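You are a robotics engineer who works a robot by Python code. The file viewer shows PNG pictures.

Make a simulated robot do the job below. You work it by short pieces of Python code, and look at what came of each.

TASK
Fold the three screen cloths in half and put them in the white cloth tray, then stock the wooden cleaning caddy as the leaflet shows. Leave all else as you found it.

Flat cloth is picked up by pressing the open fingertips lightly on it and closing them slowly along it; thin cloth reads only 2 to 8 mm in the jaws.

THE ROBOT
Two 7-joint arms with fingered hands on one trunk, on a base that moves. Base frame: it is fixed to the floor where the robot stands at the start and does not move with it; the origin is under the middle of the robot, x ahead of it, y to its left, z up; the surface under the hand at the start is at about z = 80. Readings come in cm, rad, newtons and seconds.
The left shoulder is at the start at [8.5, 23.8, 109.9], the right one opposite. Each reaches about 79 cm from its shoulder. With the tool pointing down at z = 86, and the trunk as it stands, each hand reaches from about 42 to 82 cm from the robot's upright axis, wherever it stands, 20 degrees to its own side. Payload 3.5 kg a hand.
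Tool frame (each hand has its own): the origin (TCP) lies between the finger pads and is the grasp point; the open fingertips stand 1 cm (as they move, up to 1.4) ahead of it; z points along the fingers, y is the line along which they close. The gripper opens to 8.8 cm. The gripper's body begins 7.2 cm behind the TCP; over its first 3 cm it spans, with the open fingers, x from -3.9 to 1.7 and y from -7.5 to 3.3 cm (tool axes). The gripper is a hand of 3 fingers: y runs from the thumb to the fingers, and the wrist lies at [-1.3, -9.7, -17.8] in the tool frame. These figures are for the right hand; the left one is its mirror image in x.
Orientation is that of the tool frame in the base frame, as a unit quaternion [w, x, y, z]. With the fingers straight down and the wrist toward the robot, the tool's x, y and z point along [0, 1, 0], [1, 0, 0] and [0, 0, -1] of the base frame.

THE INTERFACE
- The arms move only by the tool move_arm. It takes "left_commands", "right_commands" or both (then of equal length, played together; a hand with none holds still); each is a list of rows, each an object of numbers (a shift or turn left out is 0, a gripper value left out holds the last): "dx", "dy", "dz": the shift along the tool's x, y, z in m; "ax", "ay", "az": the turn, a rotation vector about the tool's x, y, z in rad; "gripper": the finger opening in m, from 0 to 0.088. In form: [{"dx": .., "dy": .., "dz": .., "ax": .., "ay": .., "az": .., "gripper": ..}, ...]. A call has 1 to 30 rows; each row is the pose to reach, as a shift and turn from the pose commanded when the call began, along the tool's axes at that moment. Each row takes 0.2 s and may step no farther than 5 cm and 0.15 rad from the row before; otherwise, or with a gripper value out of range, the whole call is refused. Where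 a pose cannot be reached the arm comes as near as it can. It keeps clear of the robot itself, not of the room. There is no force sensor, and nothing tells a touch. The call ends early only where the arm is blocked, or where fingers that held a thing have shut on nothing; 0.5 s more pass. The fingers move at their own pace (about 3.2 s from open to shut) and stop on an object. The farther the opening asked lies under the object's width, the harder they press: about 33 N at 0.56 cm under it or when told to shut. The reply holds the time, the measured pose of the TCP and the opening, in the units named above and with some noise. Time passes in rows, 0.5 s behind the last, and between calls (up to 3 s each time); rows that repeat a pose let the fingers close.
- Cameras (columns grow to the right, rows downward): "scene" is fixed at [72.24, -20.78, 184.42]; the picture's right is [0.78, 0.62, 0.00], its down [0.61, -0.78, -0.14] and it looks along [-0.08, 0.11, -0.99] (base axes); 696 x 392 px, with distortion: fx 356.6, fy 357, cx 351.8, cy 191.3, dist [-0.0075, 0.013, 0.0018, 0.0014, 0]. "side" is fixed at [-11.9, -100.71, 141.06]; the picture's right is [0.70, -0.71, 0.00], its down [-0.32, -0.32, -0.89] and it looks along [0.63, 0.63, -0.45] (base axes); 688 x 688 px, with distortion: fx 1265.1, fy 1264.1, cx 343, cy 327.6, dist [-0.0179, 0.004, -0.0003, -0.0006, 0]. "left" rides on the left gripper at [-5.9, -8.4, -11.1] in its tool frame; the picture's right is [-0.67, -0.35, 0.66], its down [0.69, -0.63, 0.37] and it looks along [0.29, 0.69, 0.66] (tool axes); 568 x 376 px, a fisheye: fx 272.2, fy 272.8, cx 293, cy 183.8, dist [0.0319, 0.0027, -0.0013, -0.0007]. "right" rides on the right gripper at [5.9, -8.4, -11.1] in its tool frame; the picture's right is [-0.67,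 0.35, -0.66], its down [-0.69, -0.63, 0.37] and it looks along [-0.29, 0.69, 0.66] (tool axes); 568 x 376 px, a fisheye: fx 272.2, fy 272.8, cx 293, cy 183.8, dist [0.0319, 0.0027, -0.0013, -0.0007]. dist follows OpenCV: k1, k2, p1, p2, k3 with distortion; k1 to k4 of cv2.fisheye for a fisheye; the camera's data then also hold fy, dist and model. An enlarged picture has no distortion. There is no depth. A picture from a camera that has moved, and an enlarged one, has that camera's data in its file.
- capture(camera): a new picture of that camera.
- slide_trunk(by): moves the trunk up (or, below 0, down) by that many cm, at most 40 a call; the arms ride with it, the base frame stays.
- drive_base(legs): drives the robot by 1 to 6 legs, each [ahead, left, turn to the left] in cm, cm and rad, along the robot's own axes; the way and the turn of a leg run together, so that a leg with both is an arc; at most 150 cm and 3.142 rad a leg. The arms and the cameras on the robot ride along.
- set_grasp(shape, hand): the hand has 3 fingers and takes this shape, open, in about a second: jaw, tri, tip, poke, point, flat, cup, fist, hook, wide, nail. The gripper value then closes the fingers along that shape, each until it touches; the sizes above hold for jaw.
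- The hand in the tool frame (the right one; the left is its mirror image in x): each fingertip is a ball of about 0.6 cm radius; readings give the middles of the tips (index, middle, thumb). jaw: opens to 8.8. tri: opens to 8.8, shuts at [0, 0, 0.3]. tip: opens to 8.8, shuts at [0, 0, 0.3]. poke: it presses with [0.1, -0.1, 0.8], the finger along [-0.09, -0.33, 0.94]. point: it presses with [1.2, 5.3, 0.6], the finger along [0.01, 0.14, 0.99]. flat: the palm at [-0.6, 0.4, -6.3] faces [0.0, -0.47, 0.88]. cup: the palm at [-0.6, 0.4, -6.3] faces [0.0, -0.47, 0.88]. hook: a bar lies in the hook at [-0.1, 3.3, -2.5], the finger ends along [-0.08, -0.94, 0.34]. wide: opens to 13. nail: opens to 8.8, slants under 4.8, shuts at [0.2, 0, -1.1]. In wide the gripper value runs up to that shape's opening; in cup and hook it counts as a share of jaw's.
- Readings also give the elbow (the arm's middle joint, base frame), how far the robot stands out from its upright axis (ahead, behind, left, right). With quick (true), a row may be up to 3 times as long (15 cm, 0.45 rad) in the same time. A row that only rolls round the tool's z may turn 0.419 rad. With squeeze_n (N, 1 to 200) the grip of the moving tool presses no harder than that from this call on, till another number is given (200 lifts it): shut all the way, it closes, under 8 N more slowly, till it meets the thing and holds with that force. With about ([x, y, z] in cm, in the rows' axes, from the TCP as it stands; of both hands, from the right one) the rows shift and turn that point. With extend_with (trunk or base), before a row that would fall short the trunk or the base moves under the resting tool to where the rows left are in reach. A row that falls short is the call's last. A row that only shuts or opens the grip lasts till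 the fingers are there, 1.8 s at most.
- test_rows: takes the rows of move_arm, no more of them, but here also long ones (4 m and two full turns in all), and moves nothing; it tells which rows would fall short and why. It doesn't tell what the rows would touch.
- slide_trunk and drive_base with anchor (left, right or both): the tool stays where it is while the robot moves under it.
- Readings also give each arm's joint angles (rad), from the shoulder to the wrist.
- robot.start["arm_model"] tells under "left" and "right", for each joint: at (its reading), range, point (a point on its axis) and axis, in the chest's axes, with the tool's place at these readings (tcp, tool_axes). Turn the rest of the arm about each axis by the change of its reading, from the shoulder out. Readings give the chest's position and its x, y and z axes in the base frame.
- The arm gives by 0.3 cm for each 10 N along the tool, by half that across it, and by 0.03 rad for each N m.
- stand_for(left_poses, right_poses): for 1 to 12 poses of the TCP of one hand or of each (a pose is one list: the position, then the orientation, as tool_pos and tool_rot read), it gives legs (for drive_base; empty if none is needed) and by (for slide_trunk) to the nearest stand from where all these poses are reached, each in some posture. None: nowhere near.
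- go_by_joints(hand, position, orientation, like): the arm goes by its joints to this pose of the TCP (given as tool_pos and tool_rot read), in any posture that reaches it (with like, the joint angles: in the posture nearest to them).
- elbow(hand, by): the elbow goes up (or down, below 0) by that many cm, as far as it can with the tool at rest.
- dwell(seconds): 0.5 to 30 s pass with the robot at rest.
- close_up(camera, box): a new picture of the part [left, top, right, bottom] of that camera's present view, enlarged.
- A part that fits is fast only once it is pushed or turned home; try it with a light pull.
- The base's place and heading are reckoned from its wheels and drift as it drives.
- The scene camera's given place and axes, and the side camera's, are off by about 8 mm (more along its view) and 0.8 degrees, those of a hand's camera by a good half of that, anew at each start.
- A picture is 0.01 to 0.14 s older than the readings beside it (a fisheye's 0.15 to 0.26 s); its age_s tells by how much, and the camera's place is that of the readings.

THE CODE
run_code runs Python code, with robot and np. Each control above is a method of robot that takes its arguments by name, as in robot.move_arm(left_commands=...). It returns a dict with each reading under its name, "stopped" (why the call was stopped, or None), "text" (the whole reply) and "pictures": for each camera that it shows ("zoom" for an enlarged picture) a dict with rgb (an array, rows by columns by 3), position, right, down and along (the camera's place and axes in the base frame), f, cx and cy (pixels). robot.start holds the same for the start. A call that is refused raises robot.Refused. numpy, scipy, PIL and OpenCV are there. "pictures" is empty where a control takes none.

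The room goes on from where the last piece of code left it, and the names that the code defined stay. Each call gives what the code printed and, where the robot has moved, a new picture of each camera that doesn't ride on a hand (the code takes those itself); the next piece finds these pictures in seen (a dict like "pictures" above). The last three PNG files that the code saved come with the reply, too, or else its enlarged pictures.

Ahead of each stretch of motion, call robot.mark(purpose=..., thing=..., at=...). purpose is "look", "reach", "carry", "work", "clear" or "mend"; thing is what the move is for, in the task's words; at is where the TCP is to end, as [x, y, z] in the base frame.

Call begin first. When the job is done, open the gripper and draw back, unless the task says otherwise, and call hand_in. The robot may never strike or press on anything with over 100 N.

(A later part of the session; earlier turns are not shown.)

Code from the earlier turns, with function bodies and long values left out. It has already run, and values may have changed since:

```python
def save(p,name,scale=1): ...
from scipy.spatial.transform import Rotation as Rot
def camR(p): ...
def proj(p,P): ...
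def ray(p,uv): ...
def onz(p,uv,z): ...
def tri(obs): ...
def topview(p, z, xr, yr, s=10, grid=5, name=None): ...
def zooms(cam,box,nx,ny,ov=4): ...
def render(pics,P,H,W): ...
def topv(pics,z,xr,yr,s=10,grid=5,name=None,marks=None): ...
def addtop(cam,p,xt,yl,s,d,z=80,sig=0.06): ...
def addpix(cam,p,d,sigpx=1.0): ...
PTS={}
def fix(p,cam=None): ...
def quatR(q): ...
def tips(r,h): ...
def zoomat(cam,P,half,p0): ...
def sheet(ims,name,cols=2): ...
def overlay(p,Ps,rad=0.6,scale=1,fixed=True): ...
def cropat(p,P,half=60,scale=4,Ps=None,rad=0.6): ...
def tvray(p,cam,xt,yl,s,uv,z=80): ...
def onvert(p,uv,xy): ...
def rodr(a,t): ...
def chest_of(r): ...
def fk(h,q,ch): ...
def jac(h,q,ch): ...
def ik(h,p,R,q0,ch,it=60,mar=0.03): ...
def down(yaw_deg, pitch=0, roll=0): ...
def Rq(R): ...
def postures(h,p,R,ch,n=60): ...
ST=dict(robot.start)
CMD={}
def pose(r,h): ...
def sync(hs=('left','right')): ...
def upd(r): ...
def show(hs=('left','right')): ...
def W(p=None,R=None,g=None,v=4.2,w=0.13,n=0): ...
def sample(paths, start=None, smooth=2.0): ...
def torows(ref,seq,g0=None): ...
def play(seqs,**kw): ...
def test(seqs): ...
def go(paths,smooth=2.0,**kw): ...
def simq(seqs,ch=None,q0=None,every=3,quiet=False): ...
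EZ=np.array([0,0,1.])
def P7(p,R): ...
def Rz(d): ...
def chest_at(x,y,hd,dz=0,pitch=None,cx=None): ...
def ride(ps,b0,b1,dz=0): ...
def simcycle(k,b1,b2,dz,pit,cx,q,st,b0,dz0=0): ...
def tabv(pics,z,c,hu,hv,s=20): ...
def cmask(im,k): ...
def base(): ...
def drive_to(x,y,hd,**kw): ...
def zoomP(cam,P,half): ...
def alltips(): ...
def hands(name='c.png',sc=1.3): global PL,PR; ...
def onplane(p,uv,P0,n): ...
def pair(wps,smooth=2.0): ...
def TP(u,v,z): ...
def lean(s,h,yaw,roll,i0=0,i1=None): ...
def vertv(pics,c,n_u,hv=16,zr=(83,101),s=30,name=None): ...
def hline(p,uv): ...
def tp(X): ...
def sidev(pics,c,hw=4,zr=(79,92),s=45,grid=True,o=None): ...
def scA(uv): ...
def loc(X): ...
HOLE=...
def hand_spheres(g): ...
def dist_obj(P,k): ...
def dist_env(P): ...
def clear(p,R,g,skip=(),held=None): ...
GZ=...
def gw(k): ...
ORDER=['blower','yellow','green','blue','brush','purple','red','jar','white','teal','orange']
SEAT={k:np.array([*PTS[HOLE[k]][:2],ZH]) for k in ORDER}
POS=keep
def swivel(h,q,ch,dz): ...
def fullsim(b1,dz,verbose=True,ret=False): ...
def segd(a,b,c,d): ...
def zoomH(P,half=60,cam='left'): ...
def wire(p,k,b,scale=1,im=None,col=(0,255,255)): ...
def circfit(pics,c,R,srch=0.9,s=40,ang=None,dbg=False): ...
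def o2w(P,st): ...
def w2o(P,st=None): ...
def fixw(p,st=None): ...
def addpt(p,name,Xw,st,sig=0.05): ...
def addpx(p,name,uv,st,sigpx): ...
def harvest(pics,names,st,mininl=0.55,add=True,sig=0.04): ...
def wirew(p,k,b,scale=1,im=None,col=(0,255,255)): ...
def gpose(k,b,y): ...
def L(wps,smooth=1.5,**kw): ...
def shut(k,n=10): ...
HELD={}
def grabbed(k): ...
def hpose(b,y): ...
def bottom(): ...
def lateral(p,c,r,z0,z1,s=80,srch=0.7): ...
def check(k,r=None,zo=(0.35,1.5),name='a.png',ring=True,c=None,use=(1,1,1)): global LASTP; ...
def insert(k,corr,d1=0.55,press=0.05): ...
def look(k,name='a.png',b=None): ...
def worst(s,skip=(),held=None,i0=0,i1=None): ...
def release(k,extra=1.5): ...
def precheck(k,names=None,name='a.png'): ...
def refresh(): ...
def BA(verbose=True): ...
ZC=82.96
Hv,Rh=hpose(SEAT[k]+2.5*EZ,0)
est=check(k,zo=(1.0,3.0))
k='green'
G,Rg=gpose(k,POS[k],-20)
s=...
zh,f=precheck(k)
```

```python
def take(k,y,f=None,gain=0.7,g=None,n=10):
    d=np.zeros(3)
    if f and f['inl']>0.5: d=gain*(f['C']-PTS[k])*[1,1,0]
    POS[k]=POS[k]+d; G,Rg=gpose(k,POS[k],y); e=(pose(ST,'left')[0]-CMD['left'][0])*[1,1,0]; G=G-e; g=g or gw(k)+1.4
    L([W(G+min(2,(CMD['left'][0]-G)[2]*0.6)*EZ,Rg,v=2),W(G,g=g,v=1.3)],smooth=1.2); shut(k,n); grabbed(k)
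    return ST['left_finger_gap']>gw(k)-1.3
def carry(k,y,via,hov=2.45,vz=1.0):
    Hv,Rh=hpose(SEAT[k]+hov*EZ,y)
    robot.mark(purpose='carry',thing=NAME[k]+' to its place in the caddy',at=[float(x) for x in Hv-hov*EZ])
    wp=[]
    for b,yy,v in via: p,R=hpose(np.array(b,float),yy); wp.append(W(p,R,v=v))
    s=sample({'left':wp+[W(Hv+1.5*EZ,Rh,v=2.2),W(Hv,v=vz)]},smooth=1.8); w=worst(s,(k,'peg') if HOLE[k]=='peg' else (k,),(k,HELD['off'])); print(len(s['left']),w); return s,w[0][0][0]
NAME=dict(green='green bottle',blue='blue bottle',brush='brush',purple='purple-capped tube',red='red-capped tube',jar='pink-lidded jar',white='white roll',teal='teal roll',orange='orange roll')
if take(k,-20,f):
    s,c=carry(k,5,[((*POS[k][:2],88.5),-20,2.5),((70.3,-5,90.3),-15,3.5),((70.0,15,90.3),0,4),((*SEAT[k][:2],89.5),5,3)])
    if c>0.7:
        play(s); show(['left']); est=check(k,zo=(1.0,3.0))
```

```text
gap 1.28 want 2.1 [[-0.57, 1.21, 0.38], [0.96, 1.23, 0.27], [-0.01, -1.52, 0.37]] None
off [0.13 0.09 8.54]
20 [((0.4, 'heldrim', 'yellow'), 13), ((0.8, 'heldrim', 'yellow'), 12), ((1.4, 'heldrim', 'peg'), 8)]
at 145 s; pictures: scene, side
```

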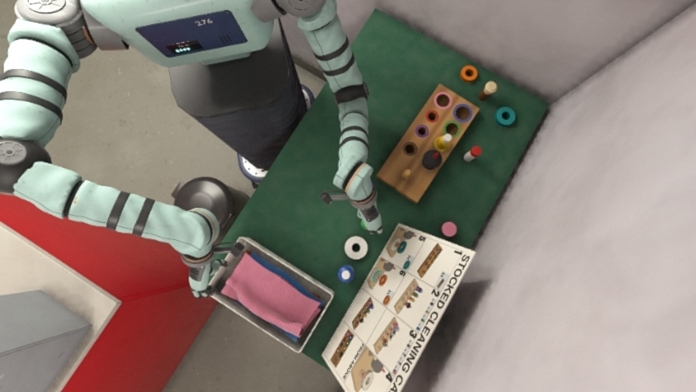

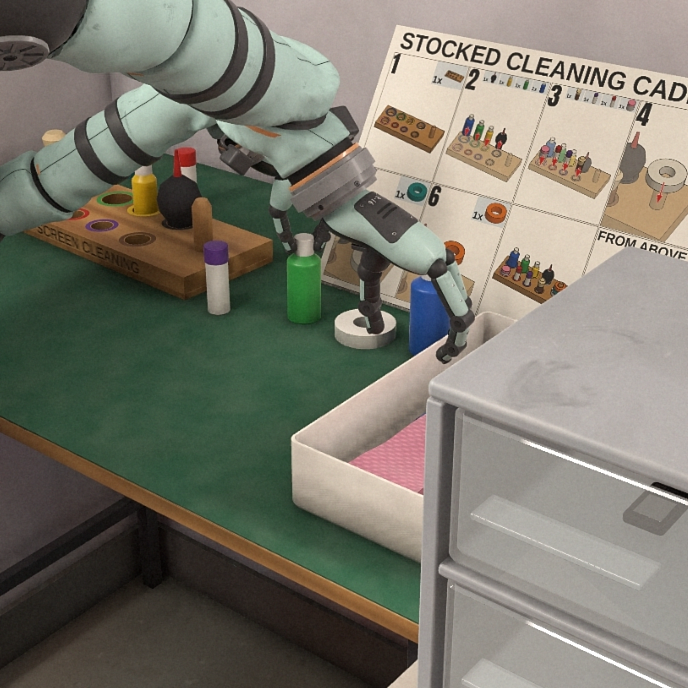

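```python
s,c=carry(k,5,[((*POS[k][:2],88.5),-20,2.5),((70.2,-5,90.8),-15,3.5),((69.6,18,90.8),0,4),((73.5,24.8,90.0),5,3)])
if c>1.2:
    play(s); show(['left']); est=check(k,zo=(1.0,3.0))
```

```text
20 [((1.3, 'heldrim', 'yellow'), 13), ((1.6, 'heldrim', 'yellow'), 12), ((1.9, 'heldrim', 'peg'), 8)]
left [74.05 24.16 92.  ] err [-0.03 -0.06 -0.01] [-0.1  0.2  0.2] yaw 5.2 gap 1.34 elb [42.7, 20.5, 91.2] q [0.25, 0.34, 0.99, 2.03, 0.91, -2.17, 0.7]
t 150.2 base [11.61, 0.04, -0.702] chest [11.69, -0.05, 118.6] pitch -0.102 stopped None
left ring [-0.04 -0.09] inl 0.69 left right dir [ 0.65 -0.76] offset -0.22 r 1.81 score 7.0
side ring [-0.03  0.  ] inl 0.56 side right dir [ 0.83 -0.56] offset -0.15 r 1.80 score 9.3
scene ring [-0.02  0.02] inl 0.62 scene right dir [ 1.   -0.04] offset -0.13 r 1.80 score 8.2
thing minus hole [-0.11  0.17] res [0.04] expected [-0.07 -0.08] bottom z 83.46
at 150 s; pictures: scene, side, a.png
```

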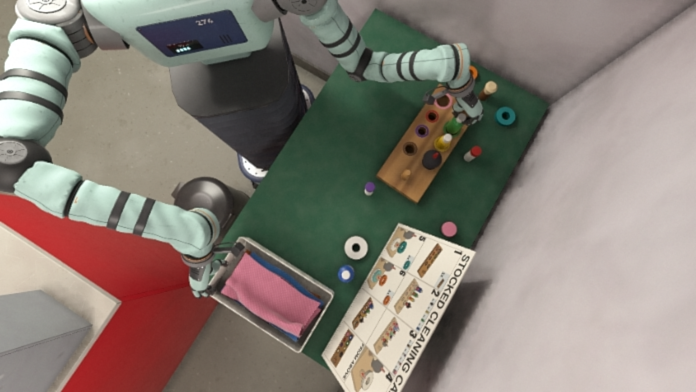

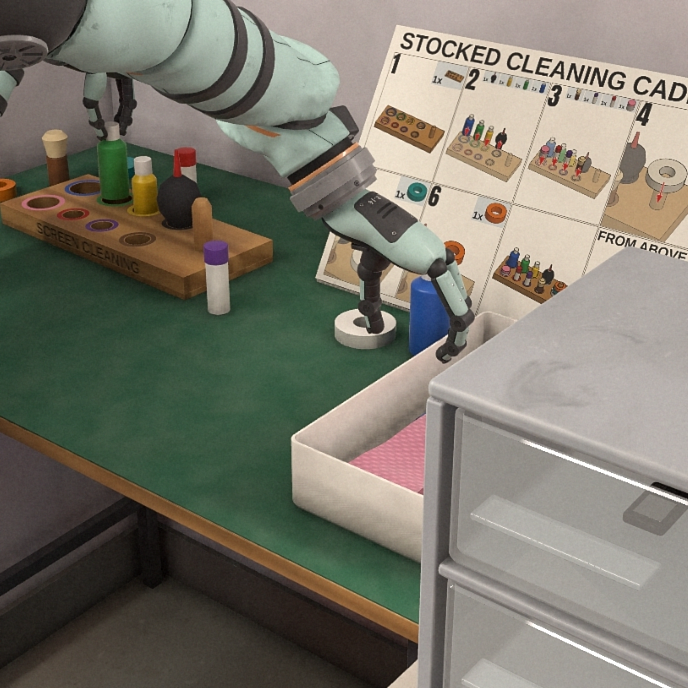

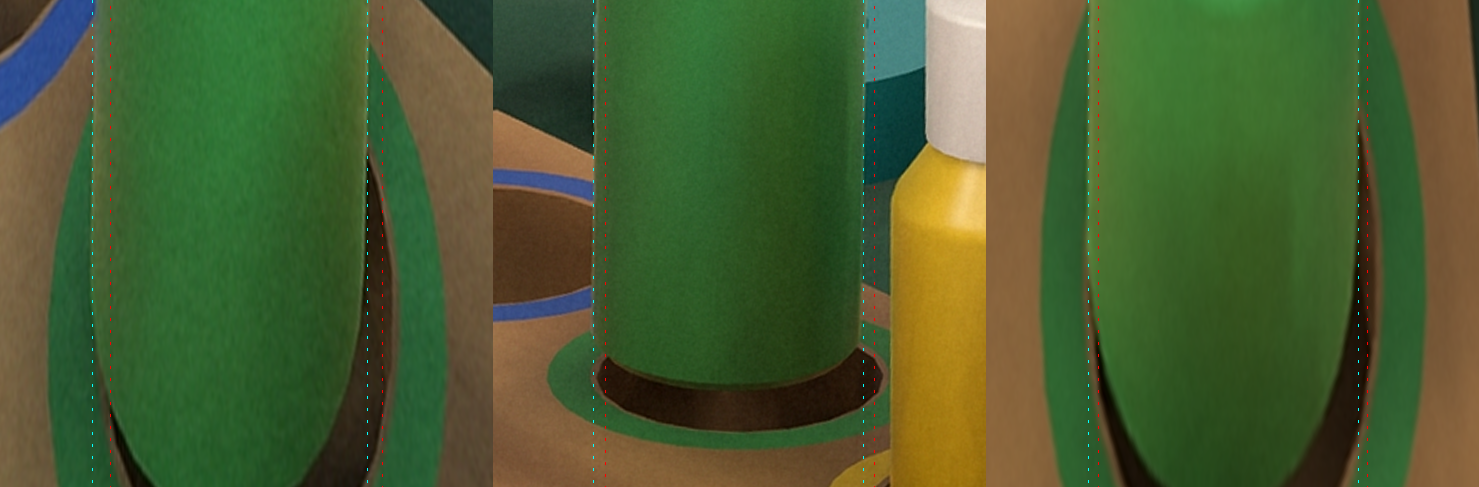

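```python
ok=insert(k,-est,press=0.02); look(k)
```

```text
mouth err [-0.04  0.03  0.04] gap 1.34
left [74.17 24.06 89.56] err [-0.02  0.    0.01] [-0.1  0.2  0.2] yaw 5.2 gap 1.34 elb [41.2, 21.0, 90.7] q [0.2, 0.31, 0.96, 1.99, 0.85, -2.03, 0.65]
t 152.5 base [11.61, 0.04, -0.702] chest [11.68, -0.06, 118.6] pitch -0.1019 stopped None
at 152 s; pictures: scene, side, a.png
```

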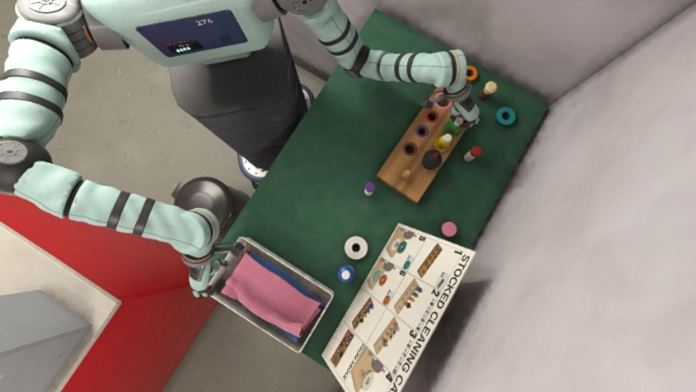

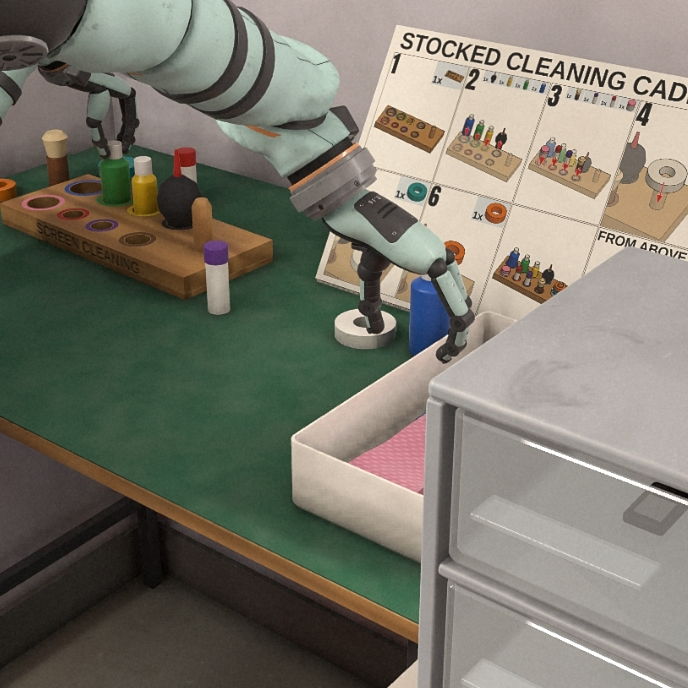

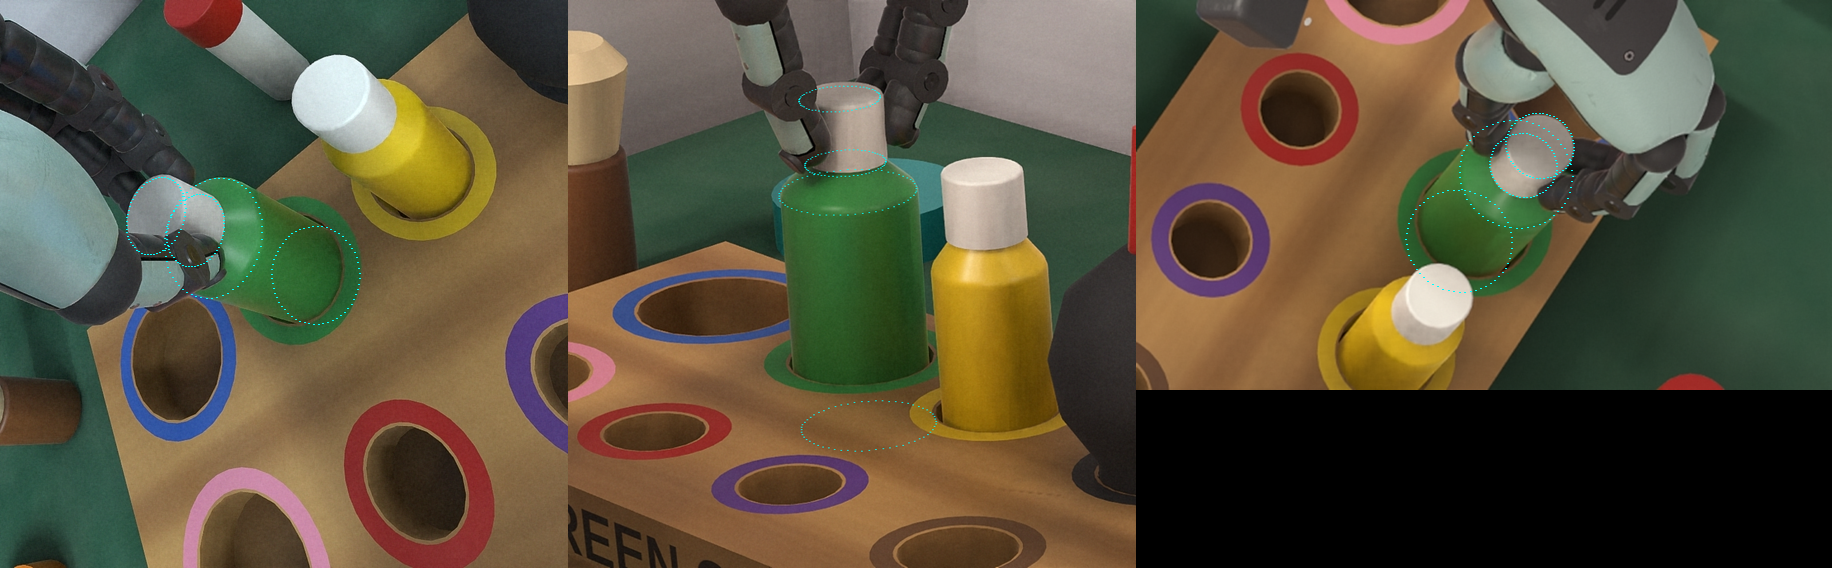

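```python
robot.mark(purpose='clear',thing='green bottle',at=[float(x) for x in CMD['left'][0]+5*EZ])
release(k,1.0); prev=k; k='blue'; G,Rg=gpose(k,POS[k],-30)
robot.mark(purpose='reach',thing='blue bottle',at=[float(x) for x in G])
s=sample({'left':[W(CMD['left'][0]+5.8*EZ,v=2.6),W(np.r_[G[0]-1,G[1]+9,95.5],down(-25),4.2,v=4.4),W(G+4.2*EZ,Rg,4.2,v=3.4)]},smooth=1.6); print(worst(s)); t=test(s); print(t[:120])
if t.startswith('every'):
    play(s); show(['left']); zh,f=precheck(k)
```

```text
released, gap 2.94 None
[((0.5, 'ttip', 'green'), 0), ((1.7, 'tip', 'green'), 1), ((2.8, 'tip', 'blower'), 5)]
every row is in reach
left fingertips at the last pose, as now bent (base frame): [[76.4, -28.8, 93.2], [77.1, -27.4, 93
left [ 74.79 -27.2   93.63] err [ 0.05  0.04 -0.02] [0.  0.  0.1] yaw -29.9 gap 4.03 elb [50.6, 0.2, 101.0] q [0.94, 0.2, -0.02, 1.25, 0.56, -1.75, 0.92]
t 158.2 base [11.61, 0.04, -0.702] chest [11.71, -0.24, 118.63] pitch -0.1029 stopped None
blue top seen at [ 0.19 -0.06] R 1.04 inl 0.90
at 158 s; pictures: scene, side, a.png
```

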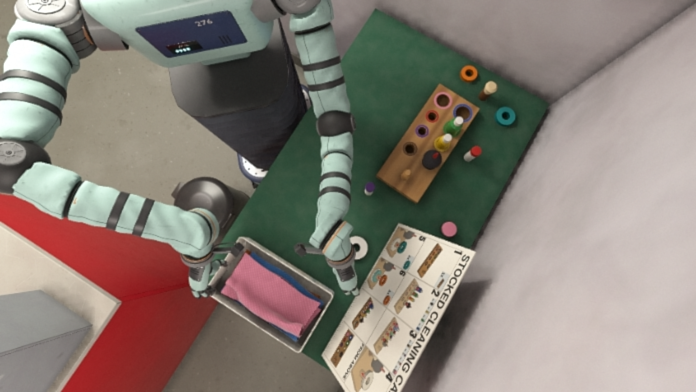

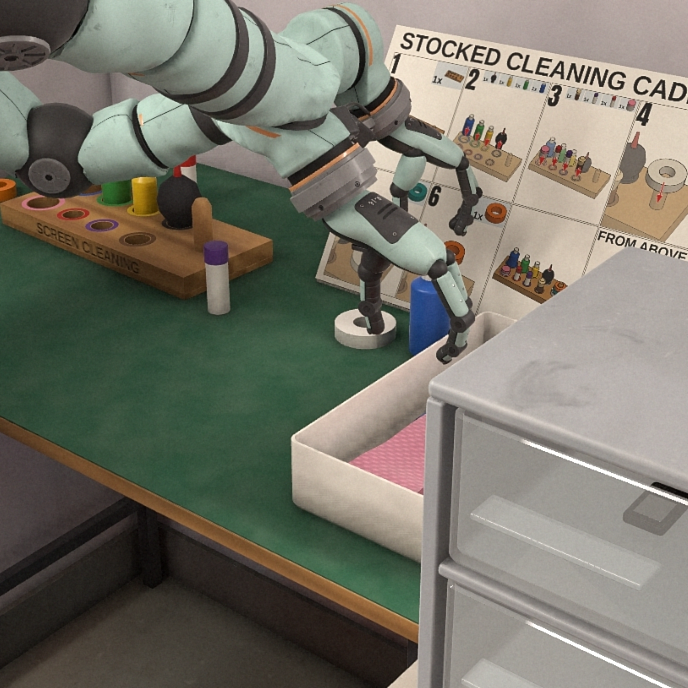

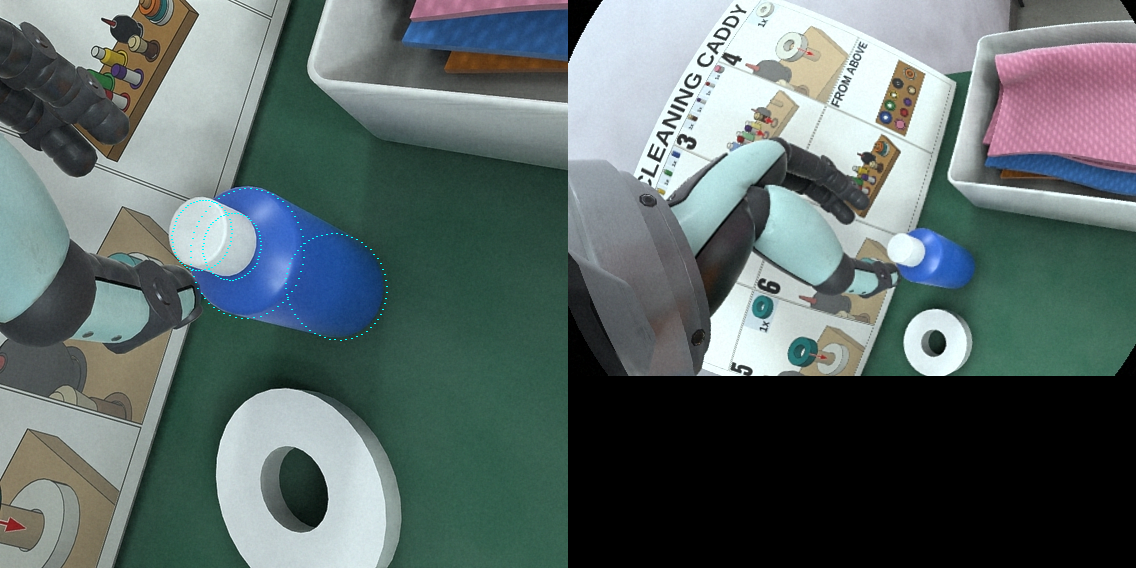

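```python
save(robot.close_up(camera='left',box=[150,0,400,230])['pictures']['zoom'],'b.png',2)
if take(k,-30,f,n=14):
    s,c=carry(k,10,[((*POS[k][:2],87),-30,2.5),((70.5,-8,91),-18,3.8),((68.8,24,91.3),4,4.2),((73.0,30.9,90.6),10,3)])
    if c>1.1:
        play(s); show(['left']); est=check(k,zo=(1.0,3.0))
```

```text
gap 1.41 want 2.1 [[-0.43, 1.22, 0.31], [0.87, 0.98, 0.29], [-0.03, -1.49, 0.21]] None
off [0.15 0.07 9.18]
25 [((1.3, 'heldrim', 'green'), 17), ((1.7, 'heldrim', 'green'), 18), ((2.1, 'heldrim', 'green'), 16)]
left [73.78 30.17 92.61] err [-0.01 -0.01 -0.04] [-0.2  0.3 -0.1] yaw 9.9 gap 1.25 elb [46.8, 15.0, 92.9] q [0.5, 0.3, 1.33, 1.98, 0.72, -2.2, 0.35]
t 167.5 base [11.61, 0.04, -0.702] chest [11.71, -0.06, 118.6] pitch -0.1022 stopped None
left ring [-0.08  0.02] inl 0.67 left right dir [ 0.72 -0.69] offset 0.04 r 2.13 score 6.1
side ring [-0.02  0.  ] inl 0.47 side right dir [ 0.84 -0.54] offset -0.10 r 2.03 score 4.9
scene ring [-0.01  0.02] inl 0.57 scene right dir [ 1.   -0.03] offset -0.14 r 2.12 score 5.6
thing minus hole [-0.16 -0.17] res [0.07] expected [-0.06 -0.04] bottom z 83.43
at 168 s; pictures: scene, side, b.png, a.png
```

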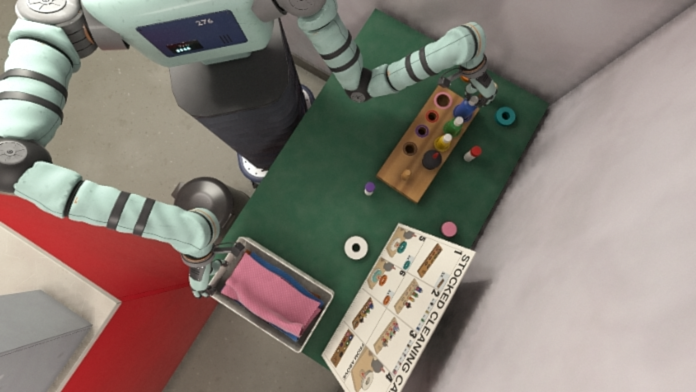

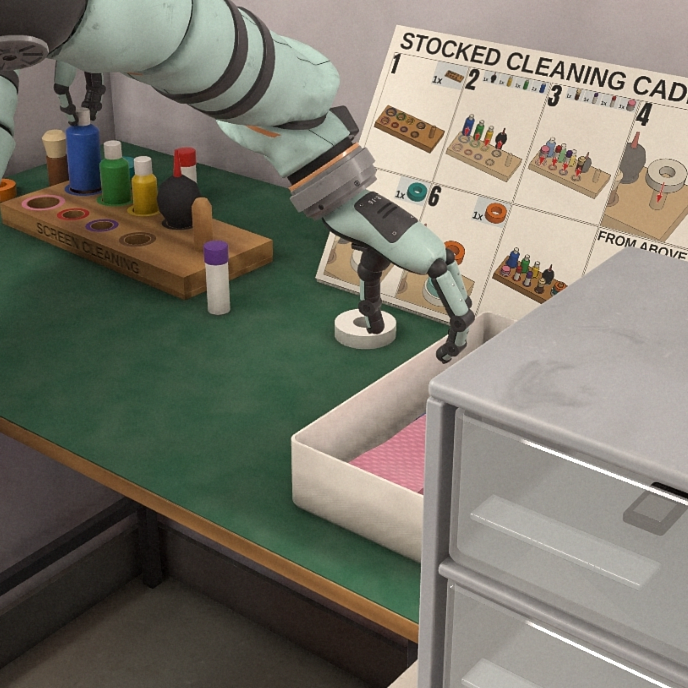

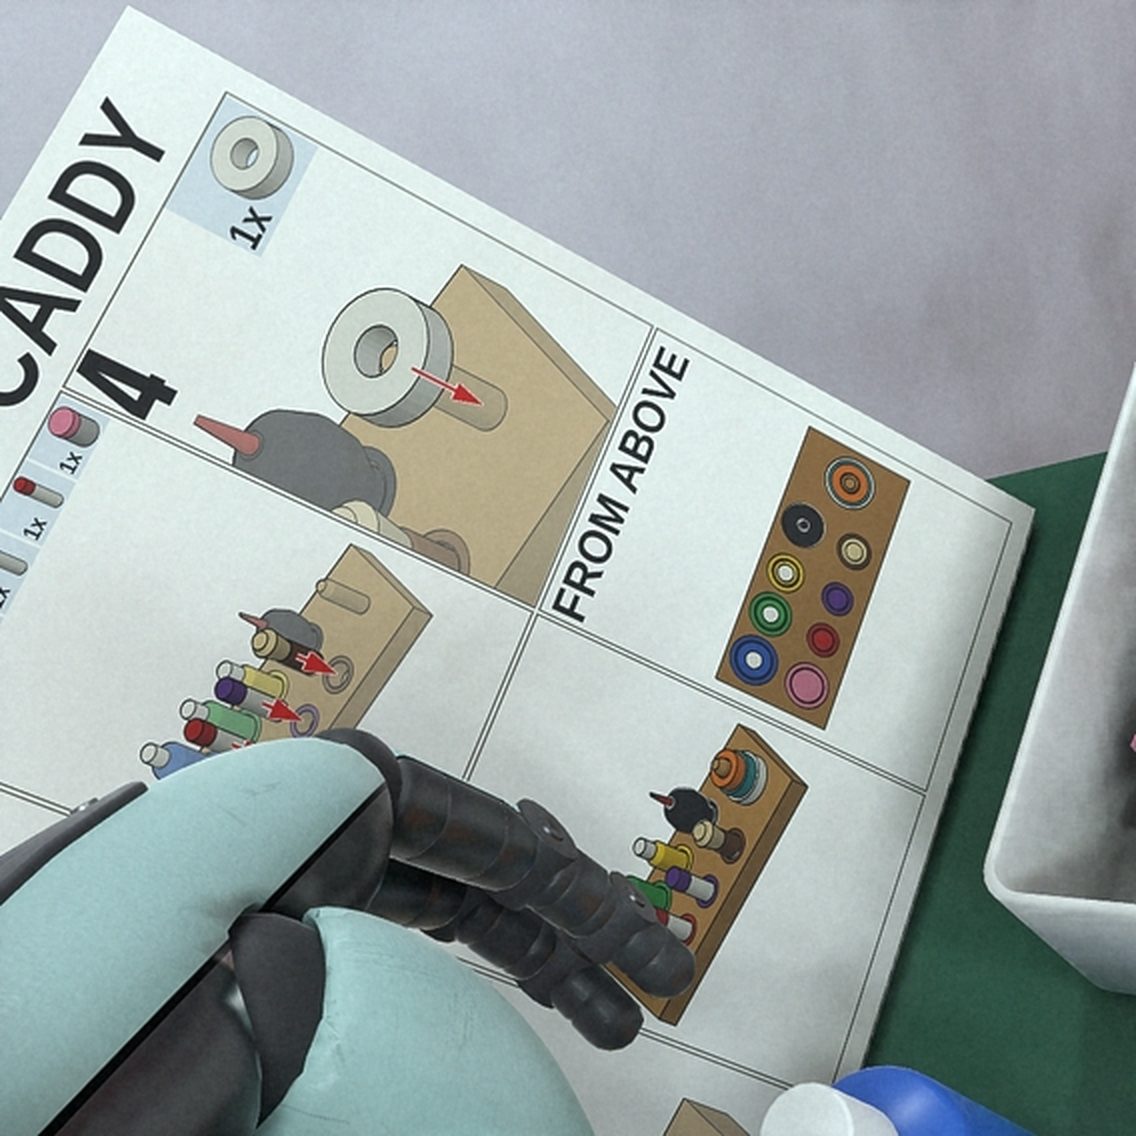

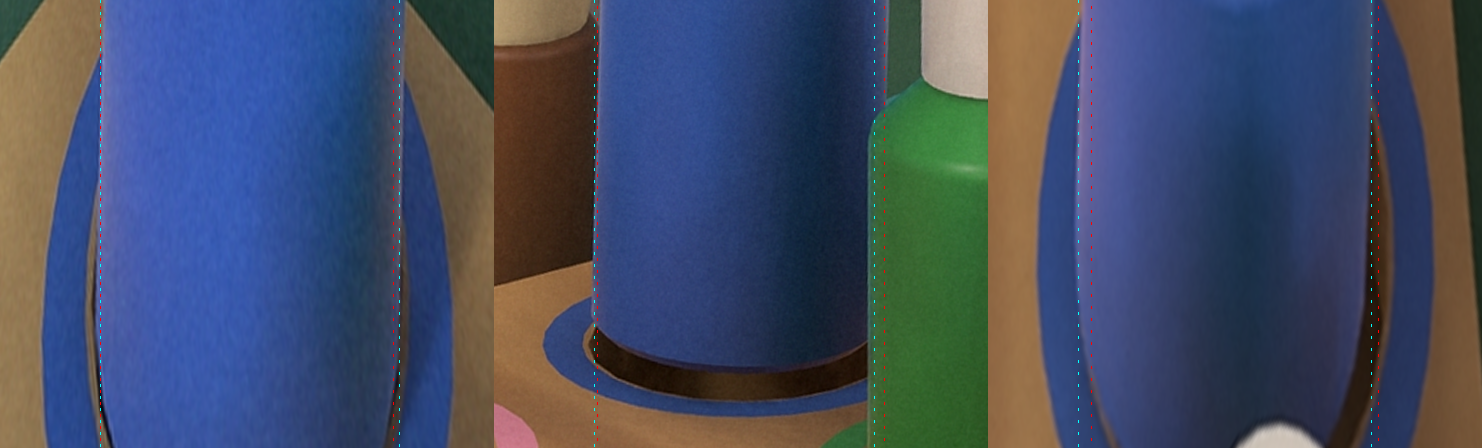

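```python
def insert(k,corr,d1=0.55,press=0.02,tilt=None):
    p,R=CMD['left']; b=p+R@HELD['off']; R2=R
    if tilt is not None: R2=Rot.from_rotvec(np.radians([tilt[1],-tilt[0],0])).as_matrix()@R
    p=b+np.r_[corr,0]-R2@HELD['off']; zb=bottom()[2]; e0=(pose(ST,'left')[0]-CMD['left'][0])[2]
    L([W(p-0.1*EZ,R2,n=1.5),W(p-(zb-ZC+d1)*EZ,v=0.45)],smooth=0.5); e=pose(ST,'left')[0]-CMD['left'][0]; print('mouth err',e.round(2),'gap',ST['left_finger_gap'])
    if e[2]-e0>0.12: print('CAUGHT'); return False
    L([W(p-(zb-SEAT[k][2]+press)*EZ,v=0.6)],smooth=0.8); show(['left']); return True
ok=insert(k,[0.20,0.20],tilt=(1.8,0.1)); look(k)
```

```text
mouth err [-0.06  0.   -0.02] gap 1.28
left [73.69 30.37 90.23] err [-0.01  0.    0.02] [-0.1  0.2 -0.1] yaw 9.9 gap 1.28 elb [44.2, 16.0, 91.5] q [0.41, 0.25, 1.31, 1.97, 0.71, -2.04, 0.31]
t 170.0 base [11.61, 0.04, -0.702] chest [11.69, -0.05, 118.65] pitch -0.1016 stopped None
at 170 s; pictures: scene, side, a.png
```

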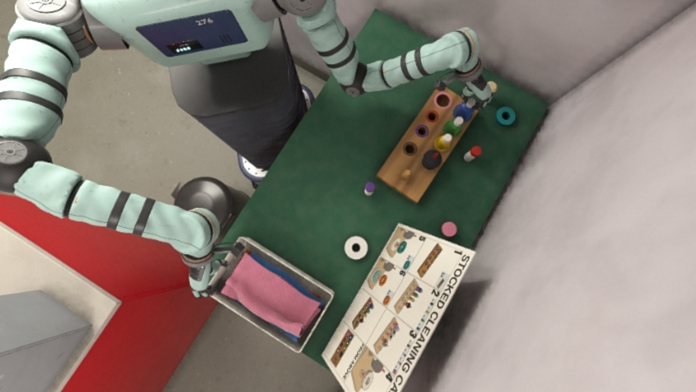

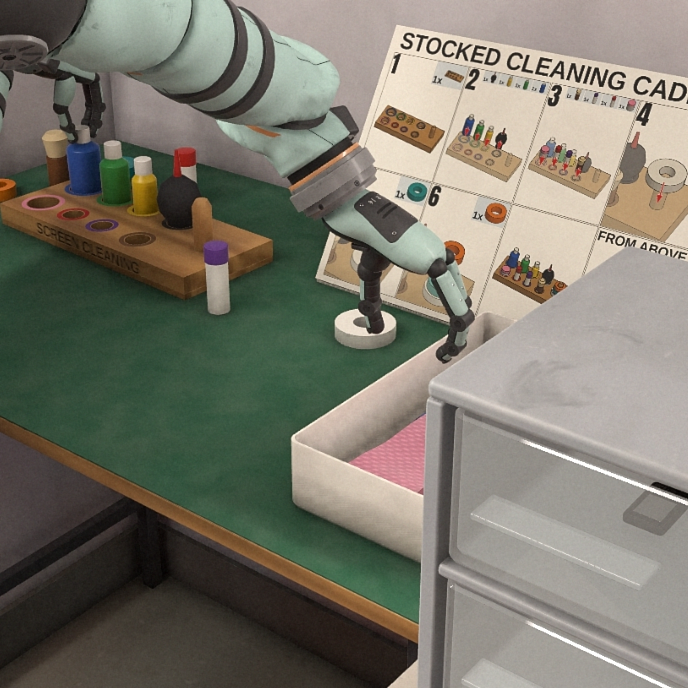

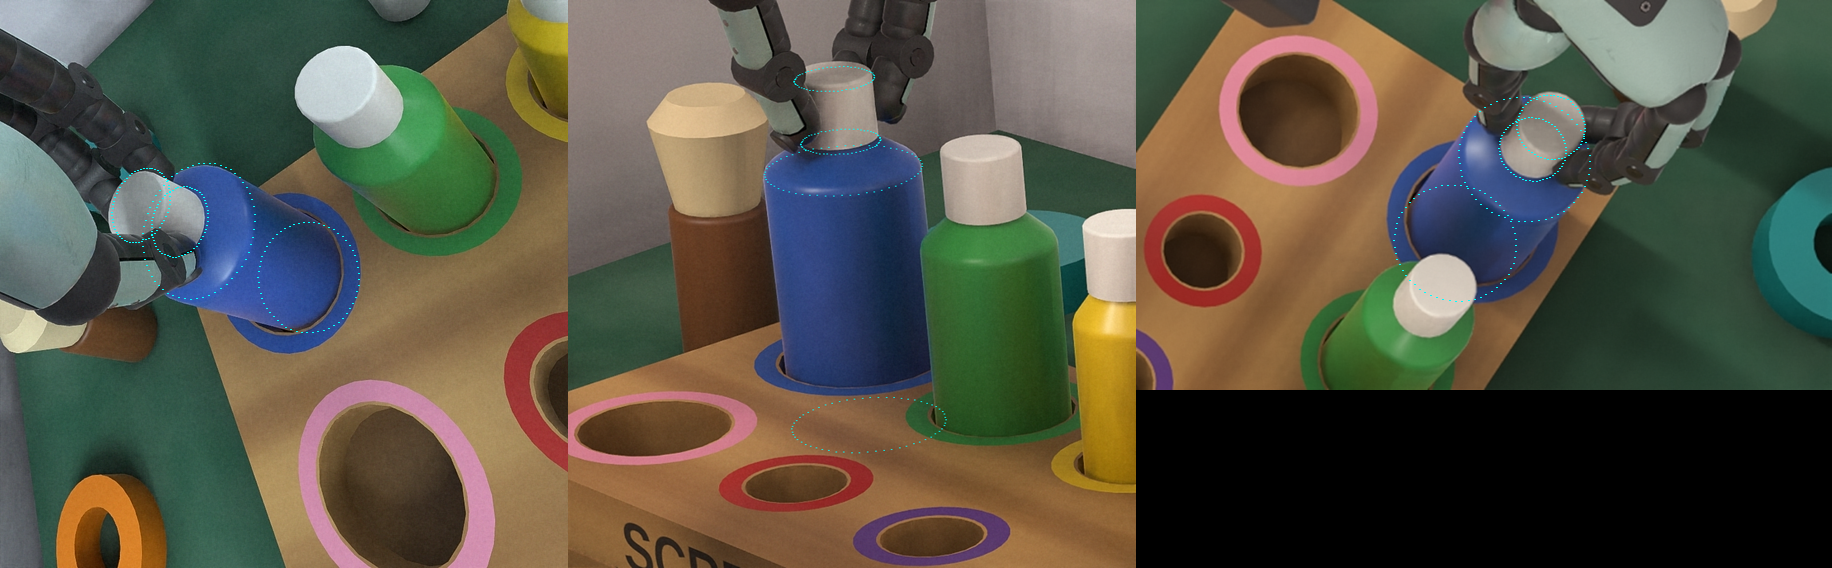

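```python
robot.mark(purpose='clear',thing='blue bottle',at=[float(x) for x in CMD['left'][0]+3*EZ])
release(k,1.0); prev=k; k='brush'; G,Rg=gpose(k,POS[k],20)
robot.mark(purpose='reach',thing='brush',at=[float(x) for x in G])
s=sample({'left':[W(CMD['left'][0]+3.6*EZ,v=2.2),W(np.r_[G[:2],93],Rg,5.0,v=2.6),W(G+7.3*EZ,g=5.2,v=2)]},smooth=1.6); print(worst(s)); t=test(s); print(t[:120])
if t.startswith('every'):
    play(s); show(['left']); zh,f=precheck(k)
    Zb=zooms('left',[290,150,568,376],2,2); harvest(Zb,['hpink','hred','teal','orange'],'C',add=False)
```

```text
released, gap 3.01 None
[((0.4, 'tip', 'blue'), 0), ((1.2, 'tip', 'blue'), 1), ((2.1, 'ttip', 'blue'), 2)]
every row is in reach
left fingertips at the last pose, as now bent (base frame): [[77.8, 39.9, 91.1], [77.3, 41.2, 91.0
left [75.69 39.6  91.51] err [-0.03 -0.    0.06] [-0.1  0.1  0.1] yaw 20.1 gap 5.15 elb [47.5, 21.6, 94.3] q [0.38, 0.48, 1.4, 1.72, 0.66, -1.98, 0.35]
t 173.3 base [11.61, 0.04, -0.702] chest [11.69, -0.03, 118.64] pitch -0.1015 stopped None
brush top seen at [-0.11  0.03] R 1.09 inl 0.96
left C hpink [-0.12  0.06] R 2.67 inl 1.00
left C hred [-0.11  0.07] R 1.96 inl 0.52
left C teal [-0.13  0.05] R 2.79 inl 0.99
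left C orange [-0.11  0.03] R 2.40 inl 0.97
at 173 s; pictures: scene, side, a.png
```

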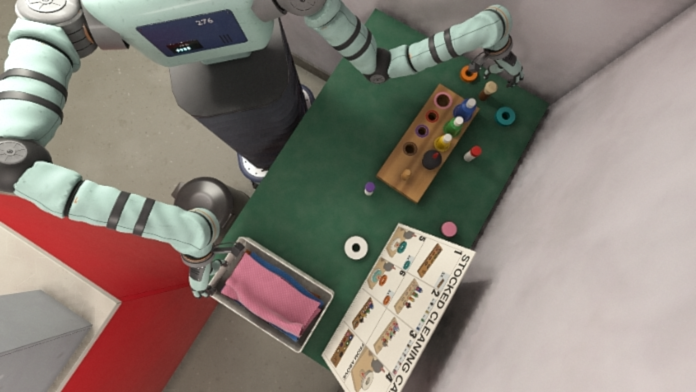

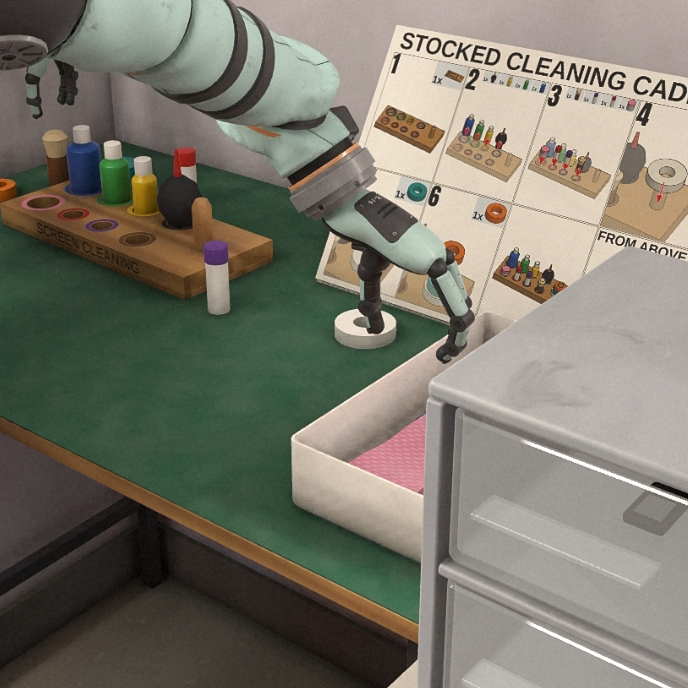

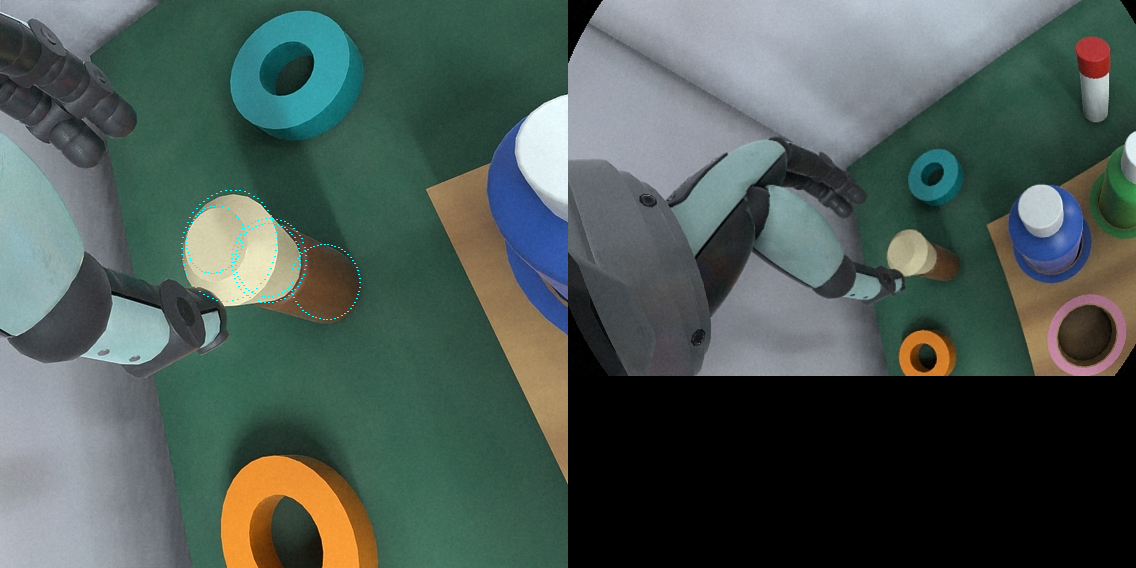

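```python
GZ['brush']=3.75
if take(k,20,f,g=4.4):
    s,c=carry(k,52,[((*POS[k][:2],86.5),20,2.5),((66.5,37.5,87),25,3.2),((66.3,16,86.3),48,3.8)])
    t=test(s); print(t[:150]); simq(s,every=4); look(k,'b.png',POS[k])
```

```text
gap 2.18 want 2.76 [[-0.57, 1.58, 0.26], [1.06, 1.61, 0.3], [0.07, -1.75, 0.22]] None
off [0.12 0.06 4.  ]
17 [((2.1, 'dip', 'blower'), 16), ((2.2, 'dip', 'blower'), 15), ((2.7, 'tip', 'blower'), 14)]
every row is in reach
left fingertips at the last pose, as now bent (base frame): [[69.4, 12.8, 87.1], [68.2, 13.8, 87.1], [66.9, 10.5, 87.2]]
left 0 [76. 40. 85.] elb [44. 22. 92.] q [ 0.29  0.4   1.35  1.62  0.59 -1.71  0.27] mar 0.80 
left 4 [71. 38. 91.] elb [45. 20. 92.] q [ 0.37  0.35  1.43  1.91  0.67 -2.05  0.38] mar 0.61 
left 8 [67. 28. 91.] elb [41. 10. 90.] q [ 0.46  0.01  1.26  2.26  0.34 -2.1   0.62] mar 0.26 
left 12 [67. 15. 90.] elb [36.  1. 92.] q [ 0.58 -0.26  0.92  2.2  -0.26 -1.98  1.04] mar 0.14 
left 16 [68. 12. 87.] elb [36.  0. 93.] q [ 0.58 -0.3   0.88  2.08 -0.36 -1.91  1.17] mar 0.11
at 177 s; pictures: scene, side, b.png
```

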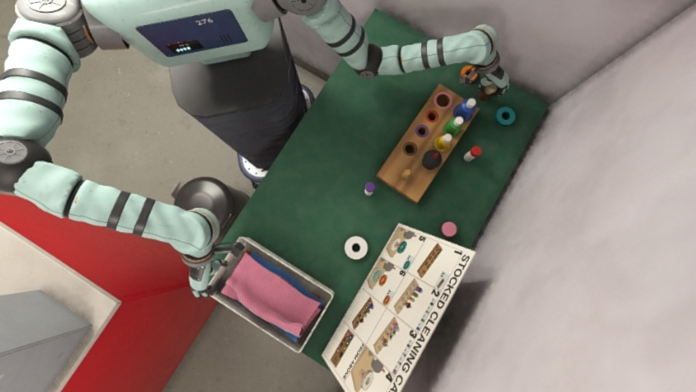

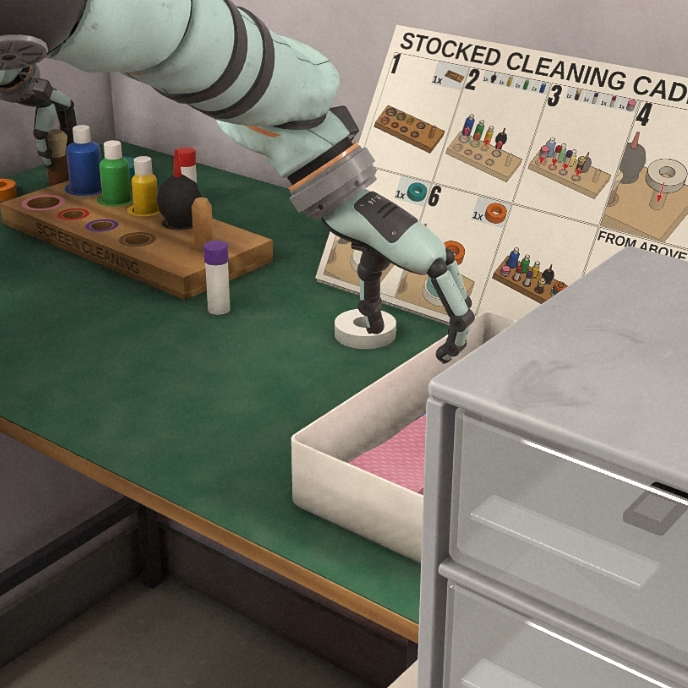

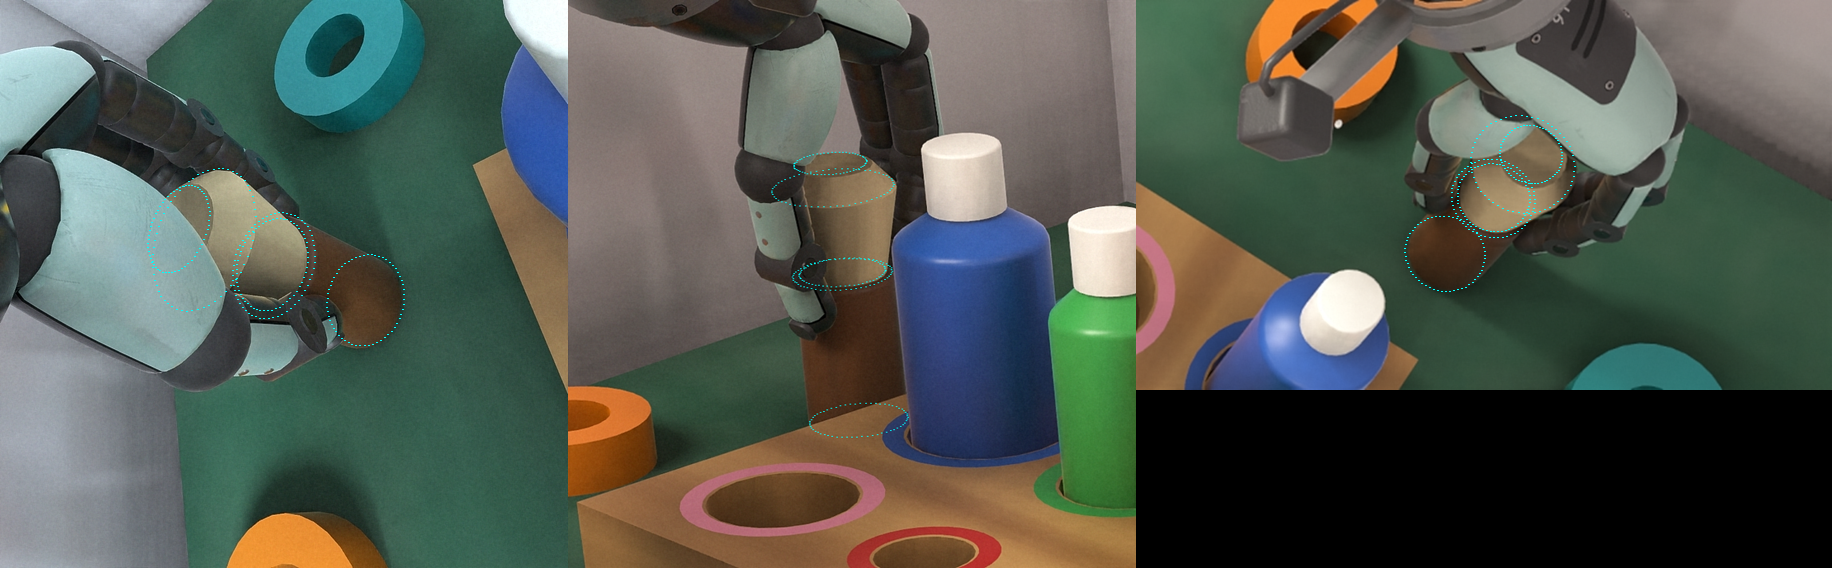

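```python
for y in (-40,-50,-55,-60,-70,-80): print(y,clear(SEAT[k]+4.03*EZ,down(y),3.6,(k,)))
s,c=carry(k,-55,[((*POS[k][:2],86.5),20,2.5),((66.5,37.5,87),8,3.2),((66.3,16,86.3),-45,3.8)])
t=test(s); print(t[:150]); simq(s,every=4)
```

```text
-40 [(0.8, 'dip', 'blower'), (1.0, 'f', 'blower')]
-50 [(1.3, 'dip', 'blower'), (1.5, 'f', 'blower')]
-55 [(1.6, 'dip', 'blower'), (1.8, 'f', 'blower')]
-60 [(1.8, 'dip', 'blower'), (2.1, 'f', 'blower')]
-70 [(2.4, 'dip', 'blower'), (2.6, 'pip', 'peg')]
-80 [(2.5, 'pip', 'peg'), (2.8, 'f', 'peg')]
18 [((2.4, 'dip', 'blower'), 17), ((2.5, 'dip', 'blower'), 16), ((2.6, 'dip', 'blue'), 8)]
every row is in reach
left fingertips at the last pose, as now bent (base frame): [[68.3, 10.4, 87.1], [69.5, 11.3, 87.1], [66.8, 13.5, 87.2]]
left 0 [76. 40. 85.] elb [44. 22. 92.] q [ 0.29  0.4   1.35  1.62  0.59 -1.71  0.27] mar 0.80 
left 4 [71. 38. 91.] elb [45. 20. 92.] q [ 0.35  0.37  1.46  1.9   0.82 -2.12  0.28] mar 0.61 
left 8 [67. 29. 91.] elb [43. 15. 91.] q [ 0.41  0.19  1.48  2.14  1.24 -2.52  0.23] mar 0.34 
left 12 [66. 18. 90.] elb [41. 12. 90.] q [ 0.44  0.08  1.25  2.17  1.62 -2.83  0.33] mar 0.03 
left 16 [68. 12. 88.] elb [42.  8. 91.] q [ 0.54  0.    1.21  2.05  1.47 -2.76  0.04] mar 0.10 
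left 17 [68. 12. 87.] elb [42.  8. 91.] q [ 0.54 -0.    1.21  2.04  1.45 -2.74  0.01] mar 0.13
at 177 s; pictures: scene, side
```

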